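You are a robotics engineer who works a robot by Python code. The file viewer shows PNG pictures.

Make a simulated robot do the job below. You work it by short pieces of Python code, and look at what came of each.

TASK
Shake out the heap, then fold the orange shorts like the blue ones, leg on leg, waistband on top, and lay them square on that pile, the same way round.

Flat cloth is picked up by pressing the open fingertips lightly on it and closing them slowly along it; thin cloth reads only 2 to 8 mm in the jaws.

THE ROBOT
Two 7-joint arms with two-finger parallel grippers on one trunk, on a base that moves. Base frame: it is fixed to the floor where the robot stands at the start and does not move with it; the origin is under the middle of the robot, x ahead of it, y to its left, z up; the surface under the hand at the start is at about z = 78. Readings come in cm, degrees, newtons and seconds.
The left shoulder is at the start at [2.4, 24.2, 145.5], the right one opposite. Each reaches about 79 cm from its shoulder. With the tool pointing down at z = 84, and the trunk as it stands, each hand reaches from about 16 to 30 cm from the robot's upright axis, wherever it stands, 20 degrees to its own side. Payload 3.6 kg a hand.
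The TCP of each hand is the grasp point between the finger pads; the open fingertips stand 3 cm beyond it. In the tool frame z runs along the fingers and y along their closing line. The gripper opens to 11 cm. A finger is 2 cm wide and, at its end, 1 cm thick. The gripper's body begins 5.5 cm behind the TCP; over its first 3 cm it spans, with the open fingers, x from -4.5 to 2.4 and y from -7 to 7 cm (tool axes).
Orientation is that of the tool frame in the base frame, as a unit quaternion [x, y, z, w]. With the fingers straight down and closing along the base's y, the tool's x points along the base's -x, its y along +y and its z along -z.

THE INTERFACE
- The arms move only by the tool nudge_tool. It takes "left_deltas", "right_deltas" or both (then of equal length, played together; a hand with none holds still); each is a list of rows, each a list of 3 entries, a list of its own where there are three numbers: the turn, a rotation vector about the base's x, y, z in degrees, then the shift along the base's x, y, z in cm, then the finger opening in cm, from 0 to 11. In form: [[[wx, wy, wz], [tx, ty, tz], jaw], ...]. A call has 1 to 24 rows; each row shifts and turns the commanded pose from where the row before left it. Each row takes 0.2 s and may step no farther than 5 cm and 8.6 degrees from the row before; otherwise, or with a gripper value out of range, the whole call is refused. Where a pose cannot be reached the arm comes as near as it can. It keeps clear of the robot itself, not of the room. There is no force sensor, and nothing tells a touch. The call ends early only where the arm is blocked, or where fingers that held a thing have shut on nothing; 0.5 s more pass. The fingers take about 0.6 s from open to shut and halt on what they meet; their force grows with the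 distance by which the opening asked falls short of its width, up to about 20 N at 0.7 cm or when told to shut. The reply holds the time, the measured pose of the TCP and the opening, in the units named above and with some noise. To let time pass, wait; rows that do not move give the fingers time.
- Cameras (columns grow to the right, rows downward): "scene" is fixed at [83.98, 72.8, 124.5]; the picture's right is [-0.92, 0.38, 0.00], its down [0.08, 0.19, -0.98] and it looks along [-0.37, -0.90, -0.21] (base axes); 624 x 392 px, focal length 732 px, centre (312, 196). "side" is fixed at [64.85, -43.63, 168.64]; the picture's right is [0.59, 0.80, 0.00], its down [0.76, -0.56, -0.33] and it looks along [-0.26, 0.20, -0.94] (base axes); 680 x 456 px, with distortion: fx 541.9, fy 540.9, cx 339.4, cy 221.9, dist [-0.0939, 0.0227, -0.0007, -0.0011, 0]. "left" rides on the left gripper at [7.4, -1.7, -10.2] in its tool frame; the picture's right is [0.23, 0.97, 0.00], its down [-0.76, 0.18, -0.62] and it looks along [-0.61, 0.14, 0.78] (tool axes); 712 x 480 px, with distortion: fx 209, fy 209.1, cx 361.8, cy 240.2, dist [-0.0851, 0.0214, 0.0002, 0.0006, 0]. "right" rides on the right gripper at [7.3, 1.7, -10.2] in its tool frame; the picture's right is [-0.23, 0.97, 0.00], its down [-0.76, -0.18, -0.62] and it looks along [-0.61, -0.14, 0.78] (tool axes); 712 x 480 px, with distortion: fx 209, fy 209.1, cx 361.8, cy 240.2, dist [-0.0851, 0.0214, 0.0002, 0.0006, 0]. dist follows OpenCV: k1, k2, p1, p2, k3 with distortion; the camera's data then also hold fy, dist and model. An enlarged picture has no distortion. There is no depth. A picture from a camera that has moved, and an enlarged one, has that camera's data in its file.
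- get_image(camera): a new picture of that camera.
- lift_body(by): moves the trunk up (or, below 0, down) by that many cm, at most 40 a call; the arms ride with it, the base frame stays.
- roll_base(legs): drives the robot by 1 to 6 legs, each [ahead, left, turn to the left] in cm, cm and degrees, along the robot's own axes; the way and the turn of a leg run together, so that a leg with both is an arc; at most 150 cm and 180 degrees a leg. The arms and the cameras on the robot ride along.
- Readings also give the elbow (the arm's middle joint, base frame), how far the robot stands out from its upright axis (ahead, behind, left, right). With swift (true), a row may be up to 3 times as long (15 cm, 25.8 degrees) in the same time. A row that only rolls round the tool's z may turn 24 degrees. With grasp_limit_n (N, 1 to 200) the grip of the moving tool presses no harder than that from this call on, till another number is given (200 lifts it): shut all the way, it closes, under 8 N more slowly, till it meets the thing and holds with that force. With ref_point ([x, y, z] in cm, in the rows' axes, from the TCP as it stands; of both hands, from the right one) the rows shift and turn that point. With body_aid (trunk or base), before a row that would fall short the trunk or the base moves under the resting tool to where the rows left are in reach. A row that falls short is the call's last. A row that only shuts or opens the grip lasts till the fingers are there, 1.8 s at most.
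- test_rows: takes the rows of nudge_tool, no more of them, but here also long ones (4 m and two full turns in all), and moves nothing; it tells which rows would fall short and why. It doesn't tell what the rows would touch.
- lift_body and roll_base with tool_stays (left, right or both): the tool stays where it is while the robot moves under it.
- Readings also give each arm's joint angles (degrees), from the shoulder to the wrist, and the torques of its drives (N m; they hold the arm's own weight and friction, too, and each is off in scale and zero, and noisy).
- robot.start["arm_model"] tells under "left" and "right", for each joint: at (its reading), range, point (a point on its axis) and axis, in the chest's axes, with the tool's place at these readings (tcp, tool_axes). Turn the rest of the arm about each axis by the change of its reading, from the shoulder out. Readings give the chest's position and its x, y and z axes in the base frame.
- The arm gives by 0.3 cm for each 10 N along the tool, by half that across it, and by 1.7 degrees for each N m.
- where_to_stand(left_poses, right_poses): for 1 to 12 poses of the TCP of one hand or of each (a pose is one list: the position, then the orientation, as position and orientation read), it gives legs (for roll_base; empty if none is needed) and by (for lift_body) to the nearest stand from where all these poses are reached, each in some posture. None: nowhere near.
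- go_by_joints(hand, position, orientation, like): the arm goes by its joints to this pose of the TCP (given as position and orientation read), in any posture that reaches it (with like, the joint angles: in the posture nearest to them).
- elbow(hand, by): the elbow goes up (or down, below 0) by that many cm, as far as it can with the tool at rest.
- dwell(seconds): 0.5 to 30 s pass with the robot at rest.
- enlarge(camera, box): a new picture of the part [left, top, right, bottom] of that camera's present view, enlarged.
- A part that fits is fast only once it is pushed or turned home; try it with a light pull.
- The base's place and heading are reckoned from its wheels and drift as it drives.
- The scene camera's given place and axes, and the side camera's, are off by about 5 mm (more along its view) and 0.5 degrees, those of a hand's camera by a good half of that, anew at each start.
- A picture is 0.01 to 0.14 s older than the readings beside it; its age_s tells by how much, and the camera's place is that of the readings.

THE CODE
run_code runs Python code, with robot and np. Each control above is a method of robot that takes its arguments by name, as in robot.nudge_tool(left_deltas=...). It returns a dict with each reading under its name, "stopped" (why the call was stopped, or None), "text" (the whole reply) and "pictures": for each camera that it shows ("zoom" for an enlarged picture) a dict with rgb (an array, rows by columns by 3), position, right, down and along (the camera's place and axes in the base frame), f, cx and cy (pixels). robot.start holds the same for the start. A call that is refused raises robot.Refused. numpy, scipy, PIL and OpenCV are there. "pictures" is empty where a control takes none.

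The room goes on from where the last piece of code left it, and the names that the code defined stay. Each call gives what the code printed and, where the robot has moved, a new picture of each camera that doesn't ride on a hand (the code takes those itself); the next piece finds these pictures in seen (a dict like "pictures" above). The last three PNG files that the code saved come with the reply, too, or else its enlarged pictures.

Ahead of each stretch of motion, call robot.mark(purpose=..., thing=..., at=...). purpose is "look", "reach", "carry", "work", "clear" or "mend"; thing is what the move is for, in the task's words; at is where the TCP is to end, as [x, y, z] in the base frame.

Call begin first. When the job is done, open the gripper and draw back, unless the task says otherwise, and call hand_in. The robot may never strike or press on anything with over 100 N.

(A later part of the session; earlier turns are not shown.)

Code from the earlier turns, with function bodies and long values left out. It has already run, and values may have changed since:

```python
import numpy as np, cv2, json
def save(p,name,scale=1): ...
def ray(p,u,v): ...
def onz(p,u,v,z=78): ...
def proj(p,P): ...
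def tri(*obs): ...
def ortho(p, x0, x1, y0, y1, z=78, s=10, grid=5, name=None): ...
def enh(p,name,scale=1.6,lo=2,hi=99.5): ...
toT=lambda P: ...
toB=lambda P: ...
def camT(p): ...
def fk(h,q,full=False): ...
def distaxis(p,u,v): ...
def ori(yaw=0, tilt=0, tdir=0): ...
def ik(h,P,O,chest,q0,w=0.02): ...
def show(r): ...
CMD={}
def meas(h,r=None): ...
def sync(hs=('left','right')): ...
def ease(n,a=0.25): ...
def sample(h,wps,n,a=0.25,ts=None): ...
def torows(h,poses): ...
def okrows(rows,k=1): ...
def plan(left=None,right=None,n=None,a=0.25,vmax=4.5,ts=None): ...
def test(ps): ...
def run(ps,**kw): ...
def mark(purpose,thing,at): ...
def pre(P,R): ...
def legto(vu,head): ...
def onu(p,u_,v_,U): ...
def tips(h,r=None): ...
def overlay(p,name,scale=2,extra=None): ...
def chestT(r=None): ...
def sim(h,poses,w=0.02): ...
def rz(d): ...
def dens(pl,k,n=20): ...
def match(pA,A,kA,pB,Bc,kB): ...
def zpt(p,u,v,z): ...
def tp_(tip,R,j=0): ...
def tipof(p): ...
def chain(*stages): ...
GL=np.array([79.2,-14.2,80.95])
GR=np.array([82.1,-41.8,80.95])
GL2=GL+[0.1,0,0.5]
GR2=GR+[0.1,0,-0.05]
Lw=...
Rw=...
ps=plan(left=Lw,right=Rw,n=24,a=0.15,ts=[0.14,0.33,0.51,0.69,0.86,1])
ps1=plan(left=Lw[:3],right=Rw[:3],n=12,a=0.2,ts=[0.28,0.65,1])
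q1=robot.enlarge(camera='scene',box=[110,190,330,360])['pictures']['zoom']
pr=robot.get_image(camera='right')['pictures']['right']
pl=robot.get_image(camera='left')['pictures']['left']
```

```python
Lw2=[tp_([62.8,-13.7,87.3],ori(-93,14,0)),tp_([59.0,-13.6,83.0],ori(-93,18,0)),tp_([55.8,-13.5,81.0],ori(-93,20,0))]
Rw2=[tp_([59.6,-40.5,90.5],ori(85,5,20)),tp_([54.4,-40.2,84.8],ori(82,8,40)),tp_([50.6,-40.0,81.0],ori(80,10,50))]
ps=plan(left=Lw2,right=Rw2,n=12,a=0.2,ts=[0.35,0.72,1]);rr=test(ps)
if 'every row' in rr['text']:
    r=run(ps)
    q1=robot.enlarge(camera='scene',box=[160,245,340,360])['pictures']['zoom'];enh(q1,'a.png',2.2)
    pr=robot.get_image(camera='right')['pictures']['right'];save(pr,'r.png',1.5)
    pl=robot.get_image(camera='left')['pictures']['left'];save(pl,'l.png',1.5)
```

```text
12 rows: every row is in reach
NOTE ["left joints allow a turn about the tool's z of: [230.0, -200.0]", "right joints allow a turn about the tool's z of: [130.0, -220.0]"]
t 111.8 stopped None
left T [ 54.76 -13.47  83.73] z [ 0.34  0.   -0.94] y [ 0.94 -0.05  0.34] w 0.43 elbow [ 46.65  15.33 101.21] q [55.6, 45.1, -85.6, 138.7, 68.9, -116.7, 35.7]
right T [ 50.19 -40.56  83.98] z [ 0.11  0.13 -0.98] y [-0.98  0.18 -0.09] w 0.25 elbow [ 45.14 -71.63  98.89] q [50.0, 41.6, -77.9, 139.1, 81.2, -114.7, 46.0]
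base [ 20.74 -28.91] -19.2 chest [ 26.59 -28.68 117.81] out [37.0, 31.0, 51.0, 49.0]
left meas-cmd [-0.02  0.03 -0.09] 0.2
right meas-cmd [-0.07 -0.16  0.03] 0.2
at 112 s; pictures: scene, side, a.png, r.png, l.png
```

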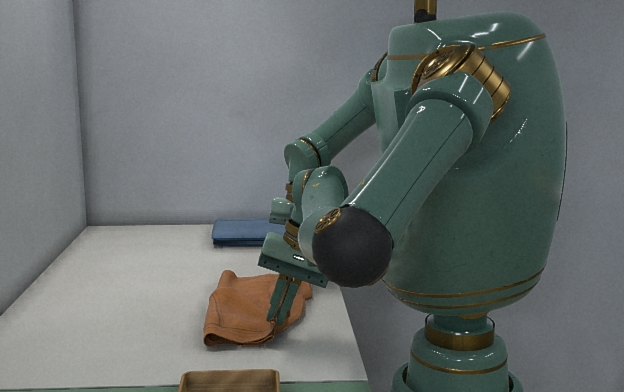

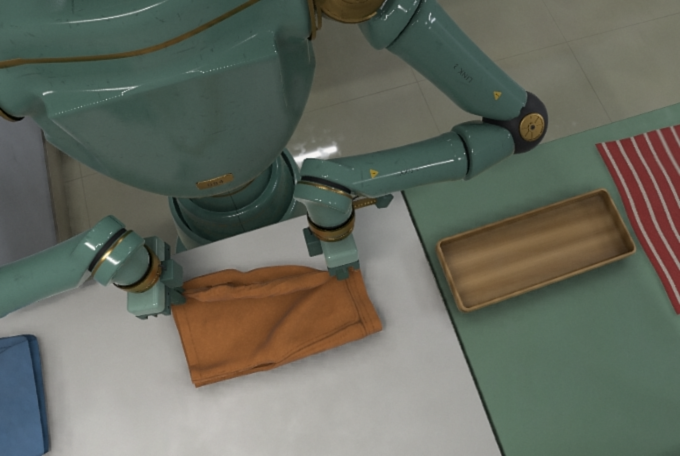

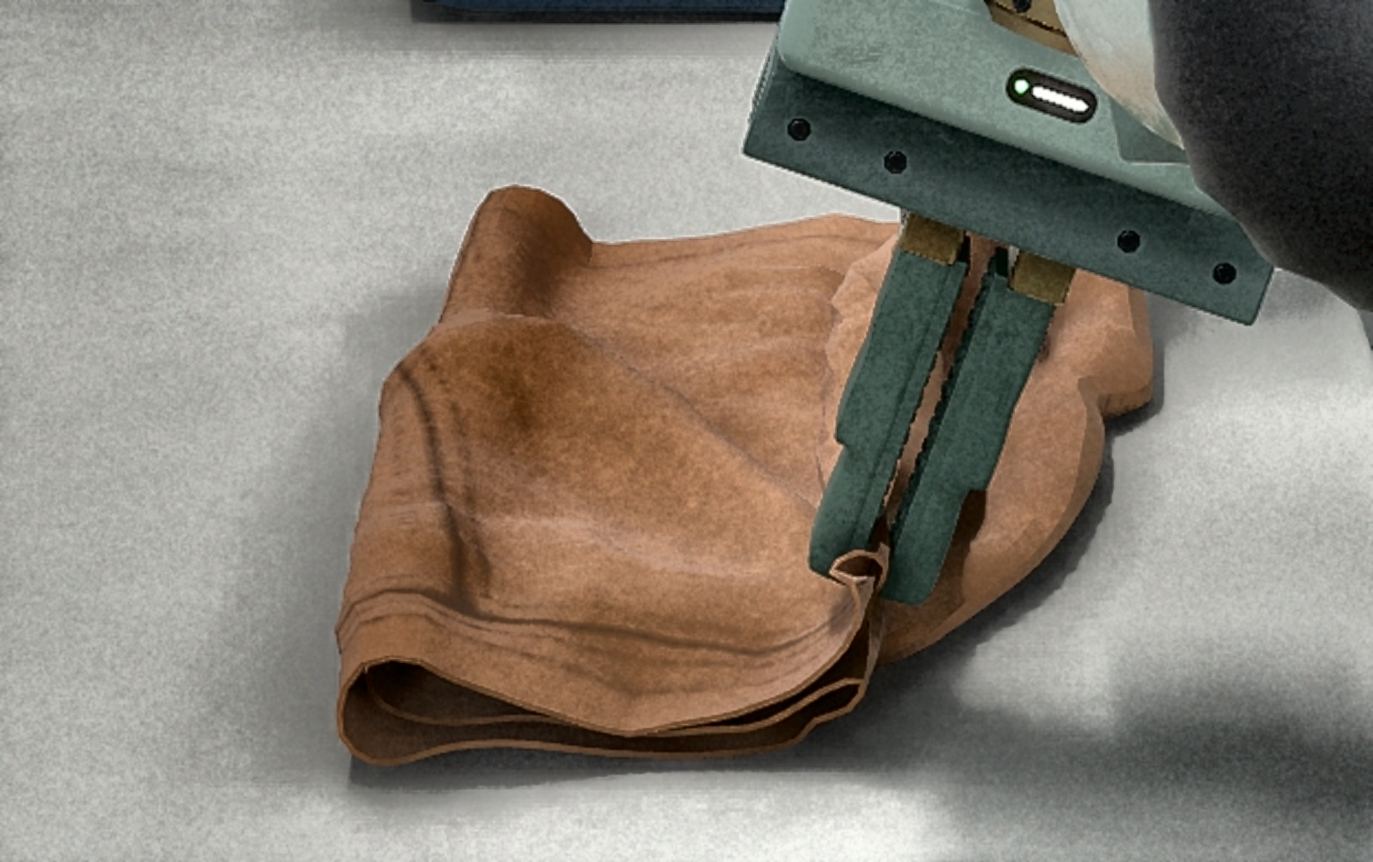

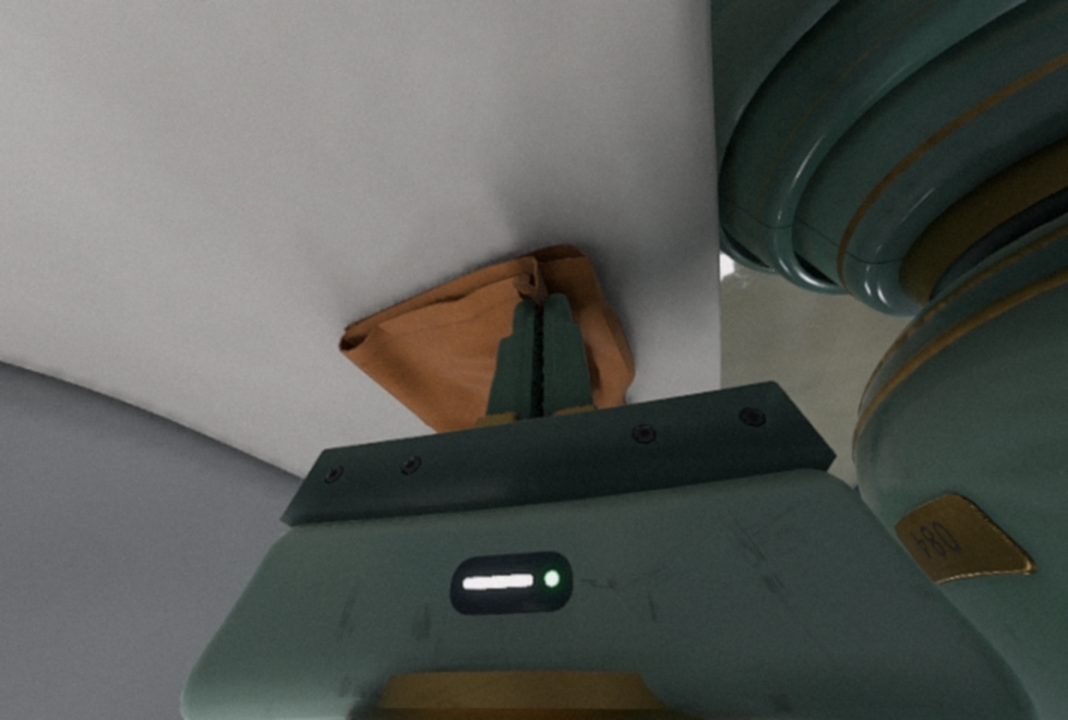

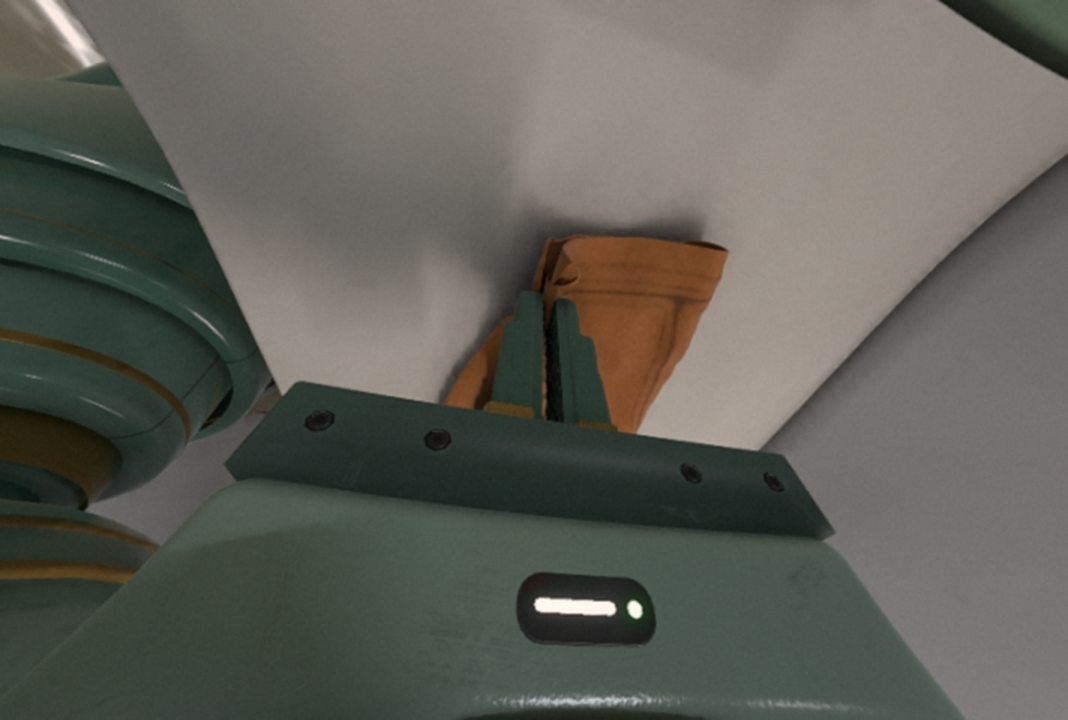

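```python
q2=robot.enlarge(camera='side',box=[150,235,410,410])['pictures']['zoom'];enh(q2,'b.png',2)
ortho(camT(q2),42,72,-50,-5,z=80,s=28,grid=5,name='o.png')
pr2=robot.enlarge(camera='right',box=[215,140,440,290])['pictures']['zoom'];enh(pr2,'r.png',2)
```

```text
at 112 s; pictures: b.png, o.png, r.png
```

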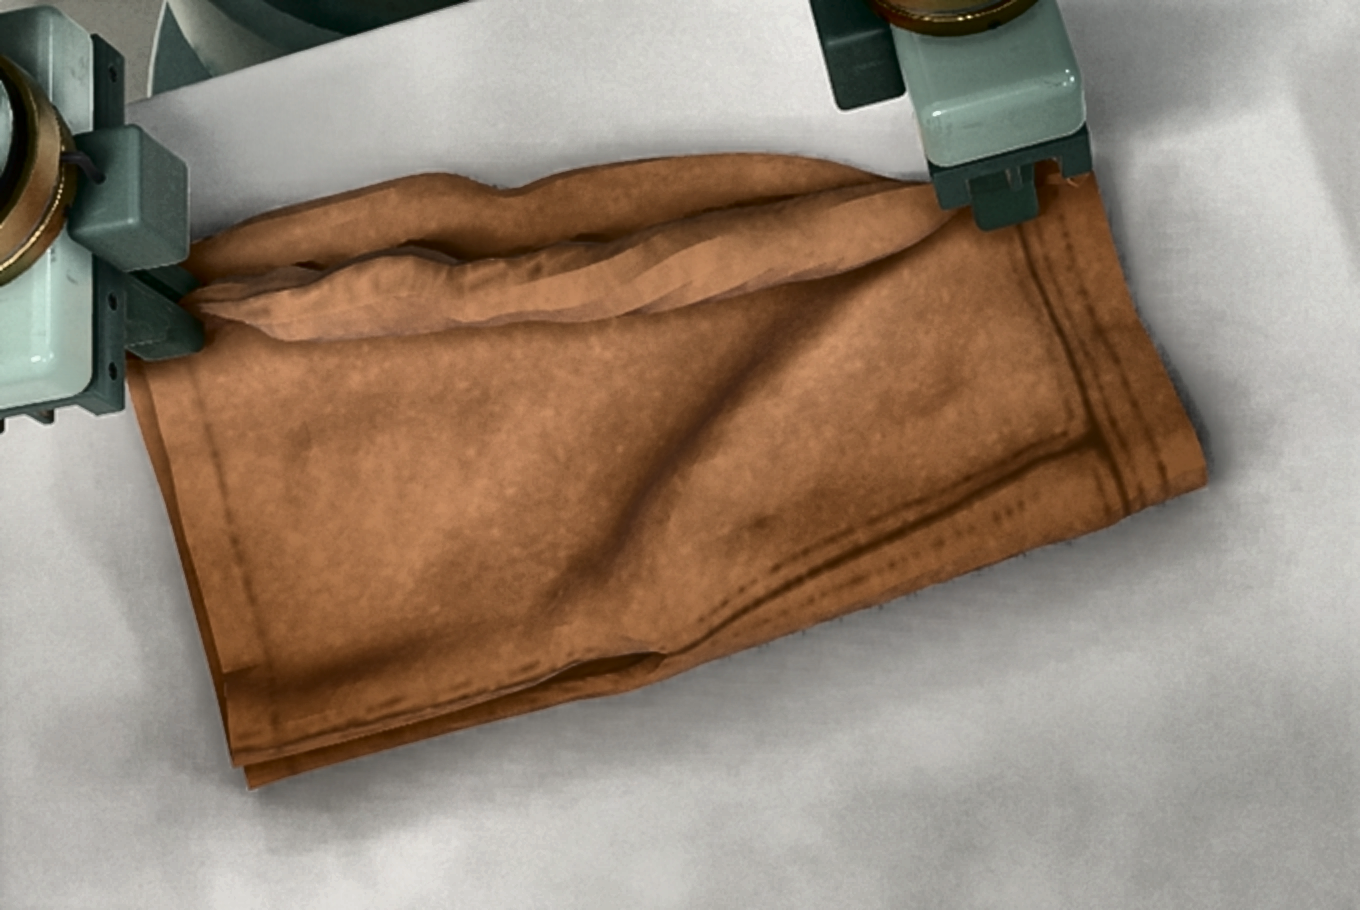

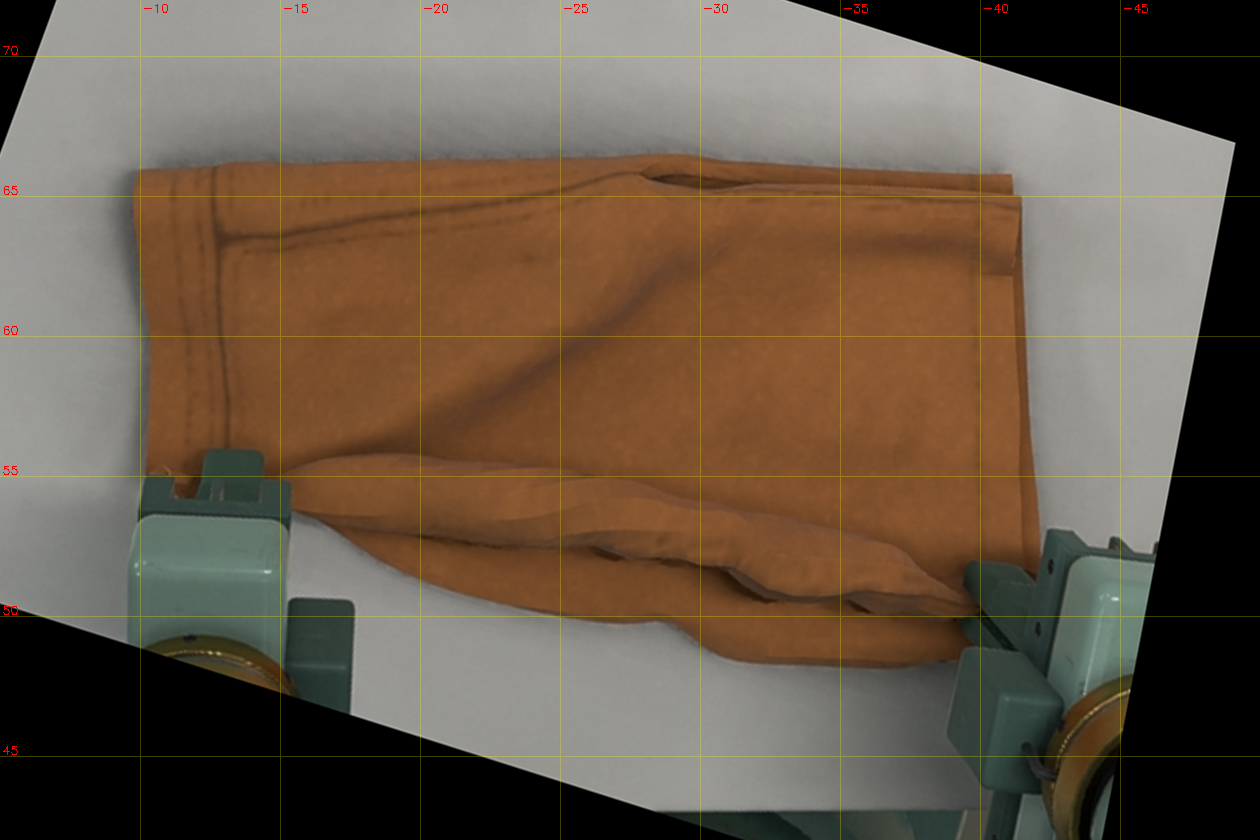

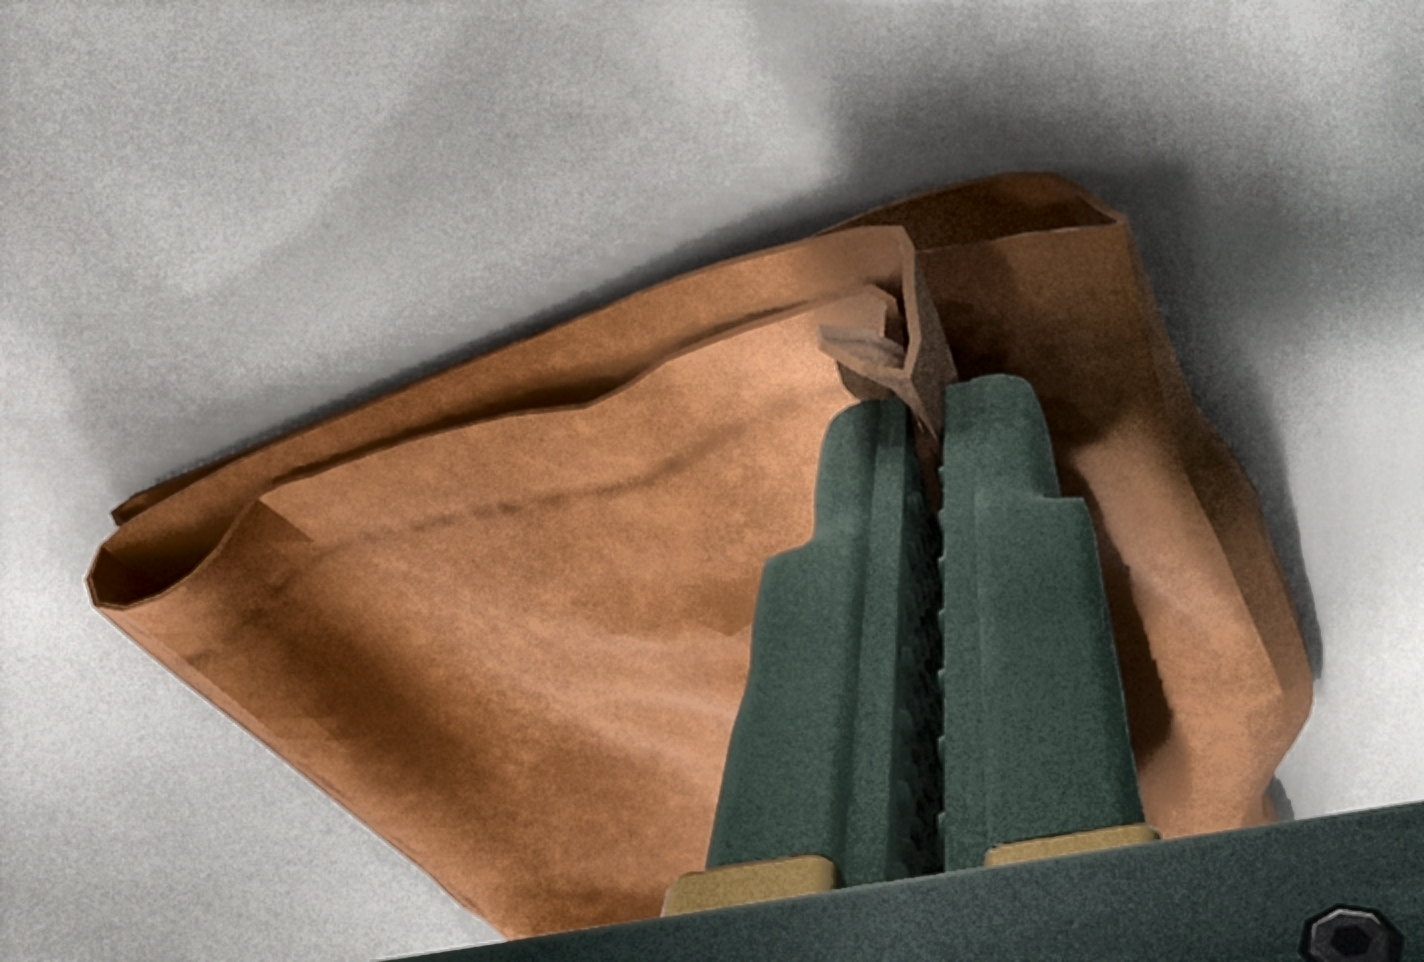

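```python
RL=ori(-93,20,0);RR_=ori(80,10,50)
Lw=[tp_([55.0,-13.3,80.2],RL,0),tp_([53.7,-13.3,80.2],RL,3.0),tp_([51.0,-13.3,79.9],ori(-93,10,0),3.0)]
Rw=[tp_([49.8,-40.2,79.9],RR_,0),tp_([48.4,-40.1,79.9],RR_,3.0),tp_([45.8,-39.8,79.8],ori(80,6,90),3.0)]
ps=plan(left=Lw,right=Rw,n=11,a=0.1,ts=[0.25,0.6,1]);rr=test(ps)
for h in ps:
    for (q,e,el),p in list(zip(sim(h,ps[h]),ps[h]))[2::4]: print(h,tipof(p).round(0),q.round(0),round(e,2),el.round(0))
if 'every row' in rr['text']:
    r=run(ps)
    q1=robot.enlarge(camera='scene',box=[160,245,340,360])['pictures']['zoom'];enh(q1,'a.png',2.2)
    q2=robot.enlarge(camera='side',box=[150,235,410,410])['pictures']['zoom'];enh(q2,'b.png',2)
```

```text
11 rows: every row is in reach
left [ 55. -13.  80.] [  54.   46.  -87.  139.   66. -116.   35.] 0.0 [ 46.  16. 101.]
left [ 53. -13.  80.] [  53.   46.  -87.  141.   67. -118.   38.] 0.0 [ 46.  16. 101.]
left [ 51. -13.  80.] [  55.   46.  -87.  140.   78. -117.   38.] 0.0 [ 46.  16. 101.]
right [ 50. -40.  80.] [  48.   42.  -79.  139.   78. -113.   45.] 0.0 [ 44. -72.  98.]
right [ 48. -40.  80.] [  47.   42.  -80.  141.   78. -115.   48.] 0.0 [ 44. -72.  98.]
right [ 46. -40.  80.] [  48.   40.  -82.  140.   85. -118.   52.] 0.0 [ 45. -71.  98.]
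NOTE ["left joints allow a turn about the tool's z of: [230.0, -140.0]", "right joints allow a turn about the tool's z of: [120.0, -220.0]"]
t 114.6 stopped None
left T [ 50.44 -13.27  82.86] z [ 0.17  0.   -0.99] y [ 0.98 -0.05  0.17] w 2.98 elbow [ 46.13  15.57 101.01] q [54.7, 45.6, -86.4, 140.5, 78.1, -117.7, 38.3]
right T [ 45.7  -40.21  82.75] z [-0.    0.1  -0.99] y [-0.98  0.17  0.02] w 3.01 elbow [ 44.84 -70.78  97.9 ] q [48.6, 39.9, -82.2, 140.5, 85.0, -117.8, 52.2]
base [ 20.74 -28.91] -19.2 chest [ 26.6  -28.67 117.81] out [34.0, 31.0, 51.0, 48.0]
left meas-cmd [-0.04  0.03  0.01] 0.2
right meas-cmd [-0.1  -0.09 -0.03] 0.2
at 115 s; pictures: scene, side, a.png, b.png
```

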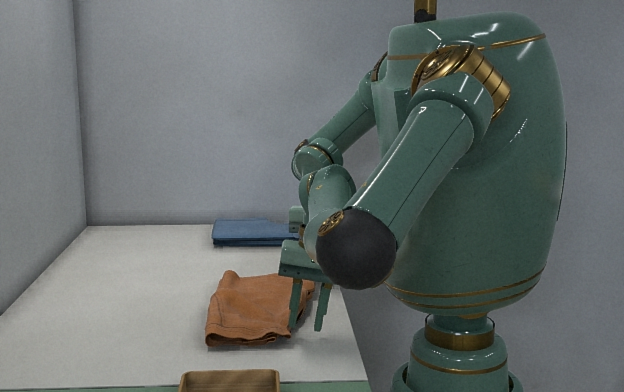

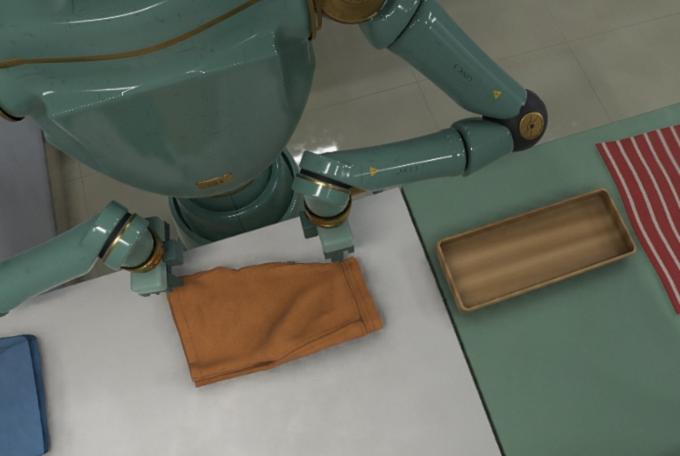

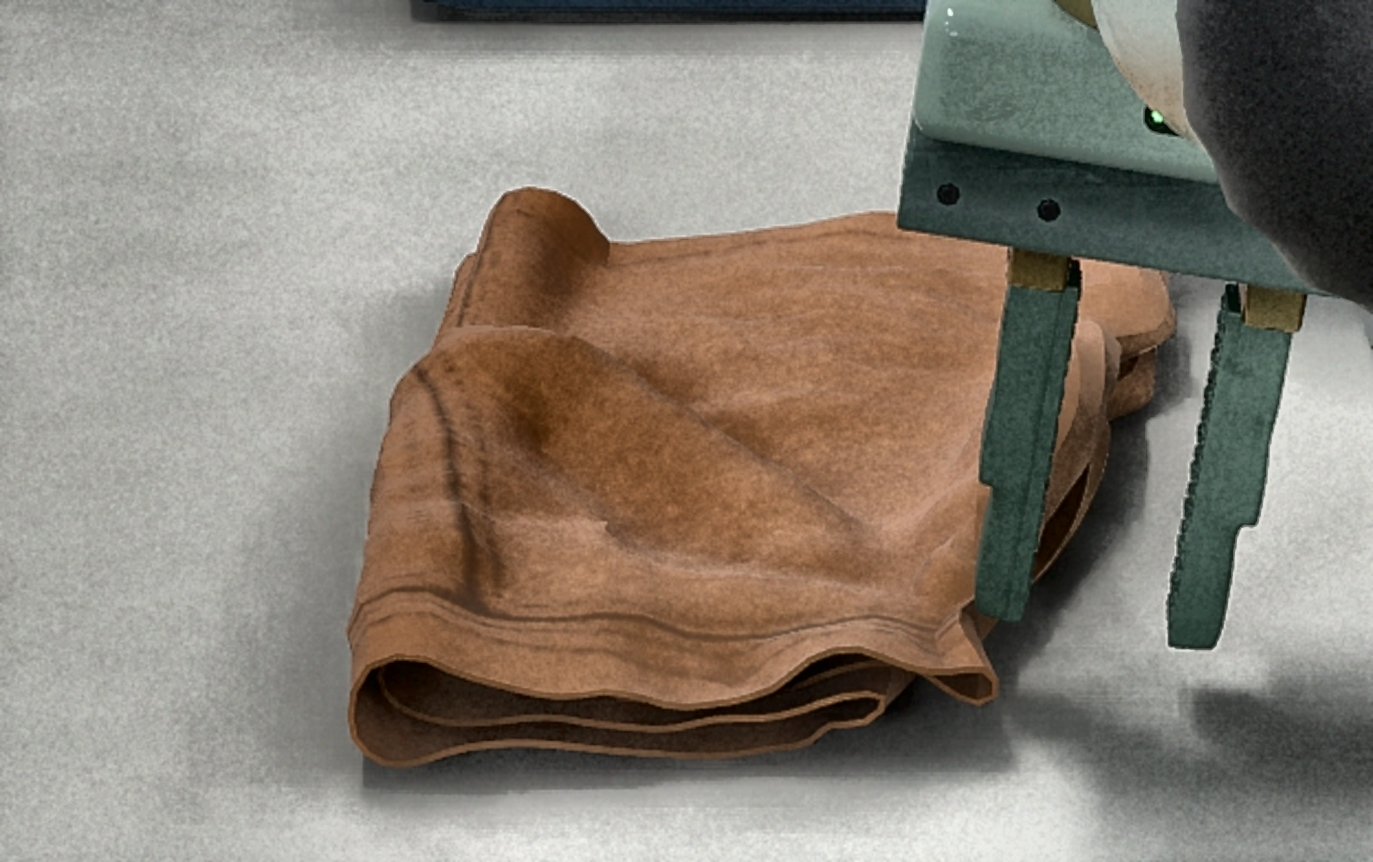

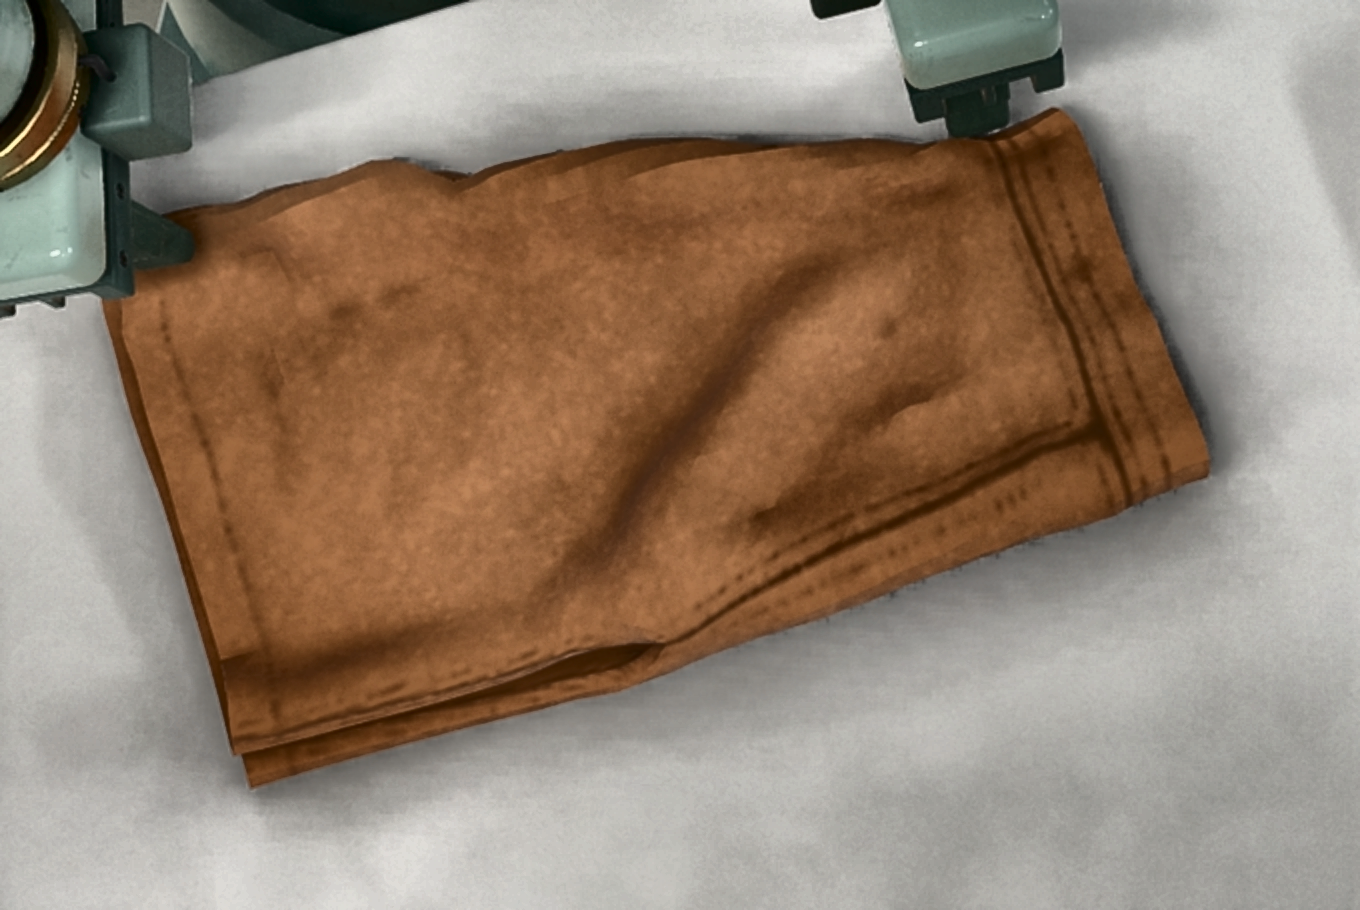

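```python
ortho(camT(q2),42,72,-50,-5,z=80,s=28,grid=5,name='o.png')
k=2.2
for n_,o in {'fold waist top':[(q1,400/k,658/k),(q2,1206/2,455/2)],'top corner':[(q1,992/k,690/k),(q2,1062/2,110/2)],'inner hem':[(q1,520/k,190/k),(q2,230/2,725/2)],'junction':[(q1,485/k,610/k),(q2,1098/2,435/2)]}.items():
    X,e=tri(*o);print(n_,toT(X),e)
print('bottom layer',[zpt(camT(q1),x/k,y/k,78.1) for x,y in ((390,765),(600,755),(800,745))])
A=dict(left=[tp_([49.5,-12,86],ori(-110,8,0),4),tp_([57,-10.5,87],ori(-165,8,-90),5),tp_([60,-10.8,83],ori(-180,8,-90),5)],right=[tp_([45.5,-41,86],ori(90,6,90),3.5),tp_([56,-49,94],ori(130,8,0),5),tp_([68,-57,97],ori(170,15,-60),7)])
B=dict(left=[tp_([60,-11,78.5],ori(-180,8,-90),0),tp_([60,-28,95],ori(-180,0,-90),0),tp_([60,-44,81],ori(-175,5,90),0),tp_([60,-49,81],ori(-175,0,90),3)])
al,parts=chain(A,B);rr=test(al)
for h in al:
    for (q,e,el),p in list(zip(sim(h,al[h]),al[h]))[2::4]: print(h,tipof(p).round(0),q.round(0),round(e,2),el.round(0))
```

```text
fold waist top [64.9  -9.76 80.64] [0.24, 0.24]
top corner [ 52.59 -10.42  79.38] [0.03, 0.03]
inner hem [ 63.82 -41.13  80.56] [0.02, 0.02]
junction [ 63.29 -12.8   80.41] [0.18, 0.18]
bottom layer [array([ 64.98, -10.34,  78.1 ]), array([ 60.68, -10.58,  78.1 ]), array([ 56.55, -10.83,  78.1 ])]
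37 rows: left hand would fall short: row 2, 3, 4, 5, 6, 24 (row 2: joint 4 at its end (1 is at the shoulder); short by 2.8 cm and 5.0 degrees; no clear posture reaches the last pose from here; it does with the base -7.1 cm ahead and -7.1 to the left; it does with the tool turned by [-13.0, -8.0, 0.0] degrees about the base axes; with body_aid the robot looks for a place from which the rows are in reach)
right hand would fall short: row 2, 3, 4, 5, 6 (row 2: joint 4 at its end (1 is at the shoulder); short by 4.3 cm and 7.0 degrees; another posture of the arm reaches the last pose; with body_aid the robot looks for a place from which the rows are in reach)
left [ 50. -12.  85.] [ 121.   20. -145.  142.   72.  -59.   40.] 2.54 [ 57.   4. 127.]
left [ 51. -11.  87.] [ 126.   33. -145.  142.   80.  -54.   -9.] 1.98 [ 54.  11. 128.]
left [ 57. -10.  87.] [ 127.   41. -144.  134.   96.  -50.  -63.] 0.0 [ 52.  14. 127.]
left [ 60. -11.  83.] [ 118.   38. -141.  123.   96.  -48.  -87.] 0.0 [ 54.  13. 124.]
left [ 60. -11.  79.] [ 111.   35. -141.  118.   89.  -45.  -84.] 0.0 [ 55.  12. 121.]
left [ 60. -19.  88.] [ 124.   22. -133.  121.  110.  -55.  -77.] 0.0 [ 57.   5. 128.]
left [ 60. -29.  95.] [ 129.    4. -122.  108.  133.  -66.  -73.] 0.0 [ 57.  -5. 132.]
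left [ 60. -38.  84.] [ 114.  -18. -127.   84.  131.  -65.  -69.] 0.0 [ 57. -16. 123.]
left [ 60. -47.  81.] [  74.  -21.  -90.   62.   99. -107.  -57.] 0.68 [ 54. -19. 106.]
right [ 46. -41.  86.] [  37.   31.  -57.  142.  125. -162.   66.] 2.99 [ 43. -67.  94.]
right [ 53. -47.  93.] [  54.   42.  -49.  142.  142. -162.   32.] 1.45 [ 47. -72. 102.]
right [ 62. -53.  96.] [  66.   48.  -50.  128.  143. -162.  -14.] 0.0 [ 48. -75. 107.]
right [ 68. -57.  97.] [  72.   47.  -55.  116.  137. -162.  -43.] 0.0 [ 49. -74. 109.]
right [ 68. -57.  97.] [  72.   47.  -55.  116.  137. -162.  -43.] 0.0 [ 49. -74. 109.]
right [ 68. -57.  97.] [  72.   47.  -55.  116.  137. -162.  -43.] 0.0 [ 49. -74. 109.]
right [ 68. -57.  97.] [  72.   47.  -55.  116.  137. -162.  -43.] 0.0 [ 49. -74. 109.]
right [ 68. -57.  97.] [  72.   47.  -55.  116.  137. -162.  -43.] 0.0 [ 49. -74. 109.]
right [ 68. -57.  97.] [  72.   47.  -55.  116.  137. -162.  -43.] 0.0 [ 49. -74. 109.]
at 115 s; pictures: scene, side, o.png
```

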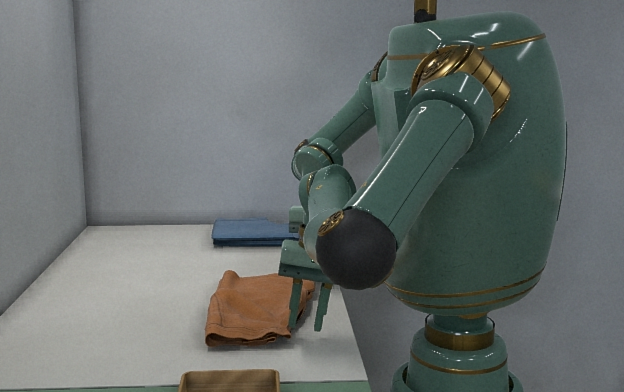

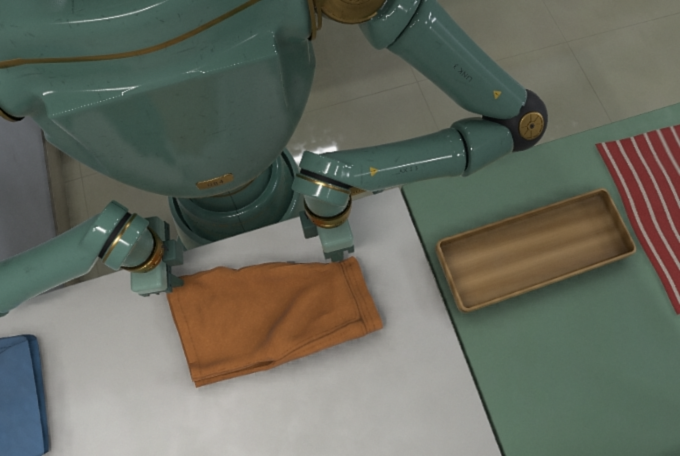

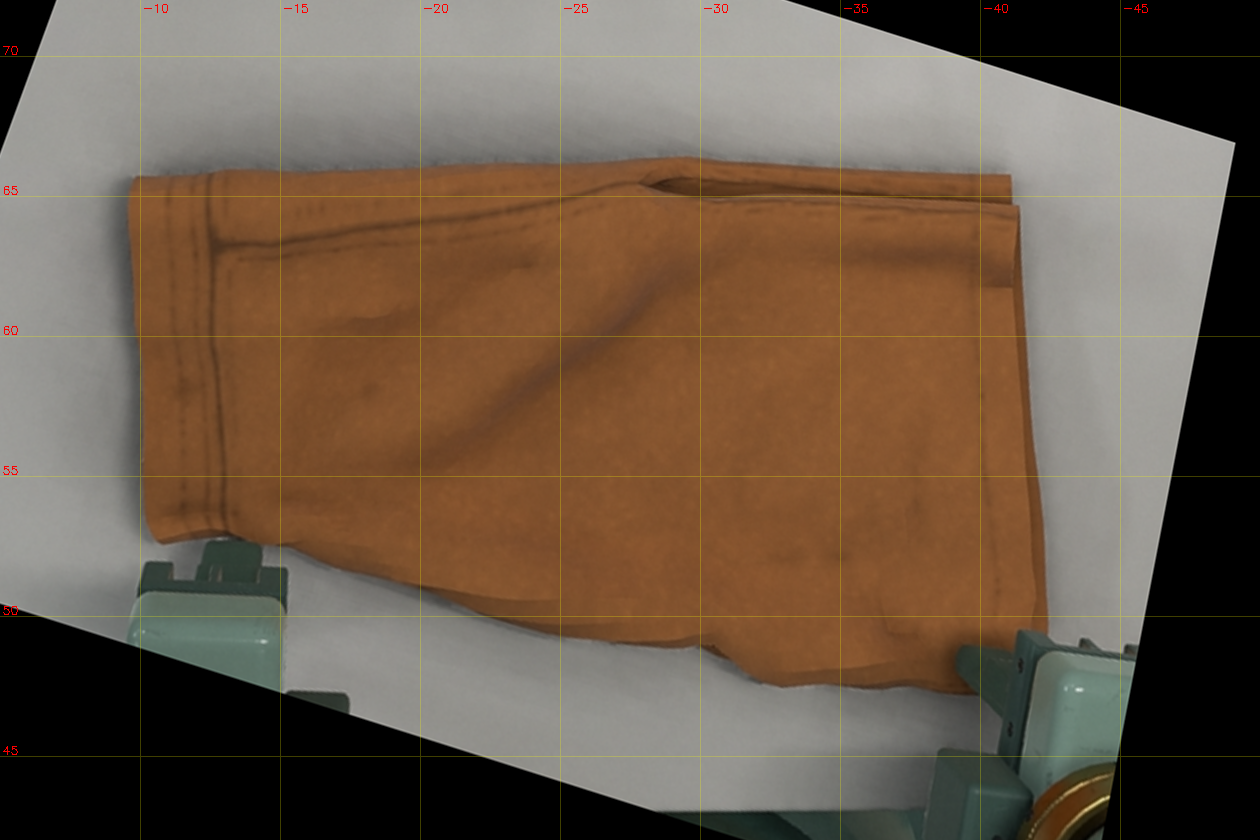

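```python
A=dict(left=[tp_([50.3,-13.3,84.5],ori(-100,6,180),3.5),tp_([56.5,-11,86],ori(-155,6,-130),5),tp_([60.3,-10.6,83],ori(-180,8,-90),5.4)],right=[tp_([45.8,-39.8,84],ori(85,12,160),3.5),tp_([55,-44,89],ori(120,8,100),5),tp_([68,-56,94],ori(172,8,0),7)],a=0.15,n=16,ts=[0.22,0.65,1])
B=dict(left=[tp_([60.3,-10.6,78.5],ori(-180,8,-90),0),tp_([60.3,-25,93],ori(-180,8,-60),0),tp_([60.3,-40.5,81],ori(-178,0,90),0),tp_([60.3,-45,81],ori(-178,5,-90),3)])
al,parts=chain(A,B);rr=test(al);print(okrows(torows('left',parts[0]['left'])),okrows(torows('right',parts[0]['right'])))
for h in al:
    for (q,e,el),p in list(zip(sim(h,al[h]),al[h]))[2::4]: print(h,tipof(p).round(0),q.round(0),round(e,2),el.round(0))
```

```text
35 rows: every row is in reach
False False
left [ 51. -13.  83.] [  63.   46.  -83.  139.  100. -118.   33.] 0.0 [ 49.  16. 104.]
left [ 53. -12.  86.] [  64.   48.  -75.  135.  110. -118.   -3.] 0.0 [ 48.  17. 105.]
left [ 57. -11.  86.] [  59.   49.  -65.  128.  110. -118.  -48.] 0.0 [ 47.  17. 104.]
left [ 60. -11.  83.] [  52.   48.  -59.  123.  102. -113.  -77.] 0.0 [ 45.  17. 102.]
left [ 60. -11.  79.] [  45.   46.  -59.  118.   92. -107.  -86.] 0.0 [ 44.  16. 100.]
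left [ 60. -17.  87.] [  63.   38.  -66.  124.  107. -120.  -62.] 0.0 [ 51.  12. 103.]
left [ 60. -28.  91.] [  77.   17.  -75.  114.  113. -124.  -45.] 0.0 [ 57.   2. 107.]
left [ 60. -38.  81.] [  67.   -4.  -81.   85.   97. -119.  -53.] 0.0 [ 55. -10. 101.]
left [ 60. -45.  81.] [  65.  -14.  -79.   72.   90. -111.  -61.] 0.0 [ 54. -15. 102.]
right [ 46. -40.  83.] [  56.   39.  -81.  139.  102. -119.   51.] 0.0 [ 48. -70. 100.]
right [ 49. -41.  87.] [  62.   41.  -74.  139.  112. -122.   31.] 0.0 [ 49. -71. 103.]
right [ 57. -45.  90.] [  62.   47.  -61.  132.  117. -125.   -9.] 0.0 [ 47. -74. 105.]
right [ 67. -55.  94.] [  60.   50.  -45.  118.  119. -137.  -64.] 0.0 [ 46. -76. 106.]
right [ 68. -56.  94.] [  60.   50.  -43.  116.  119. -138.  -70.] 0.0 [ 46. -75. 105.]
right [ 68. -56.  94.] [  60.   50.  -43.  116.  119. -138.  -70.] 0.0 [ 46. -75. 105.]
right [ 68. -56.  94.] [  60.   50.  -43.  116.  119. -138.  -70.] 0.0 [ 46. -75. 105.]
right [ 68. -56.  94.] [  60.   50.  -43.  116.  119. -138.  -70.] 0.0 [ 46. -75. 105.]
right [ 68. -56.  94.] [  60.   50.  -43.  116.  119. -138.  -70.] 0.0 [ 46. -75. 105.]
at 115 s; pictures: scene, side
```

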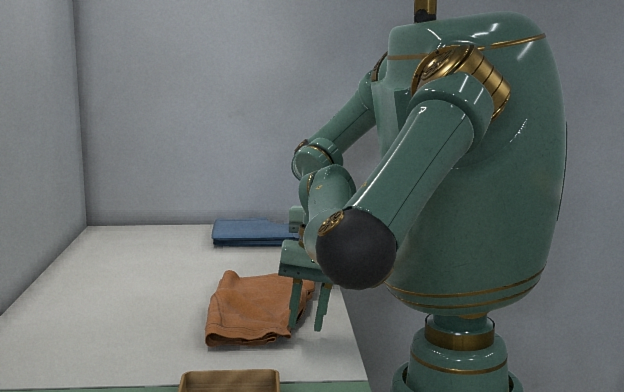

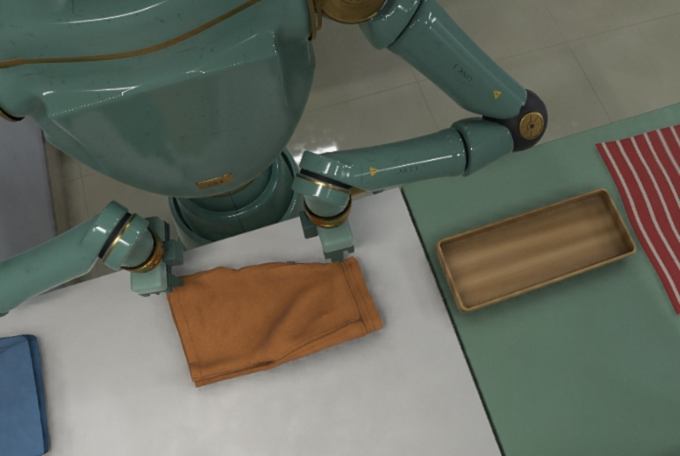

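```python
A=dict(left=[tp_([50.3,-13.3,84.5],ori(-100,6,180),3.5),tp_([56.5,-11,86],ori(-150,6,-130),5),tp_([60.5,-10.6,82.8],ori(-180,8,-90),5.4)],right=[tp_([45.8,-39.8,84],ori(85,12,160),3.5),tp_([56,-45,89],ori(122,8,100),5),tp_([73,-62,94],ori(170,10,0),7)],a=0.15,n=19,ts=[0.2,0.62,1])
ps=plan(**A);rr=test(ps);print(okrows(torows('left',ps['left'])),okrows(torows('right',ps['right'])),sim('right',ps['right'])[-1])
if 'every row' in rr['text']:
    mark('reach','orange shorts, waistband',[60.5,-10.6,81.5])
    r=run(ps)
    pl=robot.enlarge(camera='left',box=[230,100,500,300])['pictures']['zoom'];overlay(pl,'l.png',1.8,extra=[list(t.mean(0)[:2])+[78.5] for t in tips('left')])
    pr=robot.get_image(camera='right')['pictures']['right'];save(pr,'r.png',1.5)
    q1=robot.enlarge(camera='scene',box=[160,245,340,360])['pictures']['zoom'];overlay(q1,'a.png',2.2)
```

```text
19 rows: every row is in reach
True True (array([  57.86,   49.55,  -36.31,  103.09,  111.12, -133.38,  -86.72]), np.float64(3.3649944913564768e-06), array([ 45.88, -75.62, 105.15]))
NOTE ["left joints allow a turn about the tool's z of: [90.0, -250.0]", "right joints allow a turn about the tool's z of: [270.0, -100.0]"]
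t 119.3 stopped None
left T [ 60.53 -10.2   85.76] z [ 0.01 -0.13 -0.99] y [-0.   -0.99  0.13] w 5.46 elbow [ 45.11  16.73 101.29] q [50.0, 47.7, -57.7, 122.0, 100.3, -113.3, -79.6]
right T [ 72.45 -62.12  96.96] z [ 0.18  0.   -0.98] y [-0.17 -0.99 -0.03] w 7.01 elbow [ 45.74 -75.57 104.79] q [57.0, 49.2, -34.8, 103.5, 111.4, -134.7, -86.3]
base [ 20.74 -28.91] -19.3 chest [ 26.62 -28.67 117.73] out [60.0, 31.0, 53.0, 54.0]
left meas-cmd [ 0.03 -0.02 -0.01] 0.5
right meas-cmd [-0.03 -0.12  0.01] 0.2
at 119 s; pictures: scene, side, l.png, r.png, a.png
```

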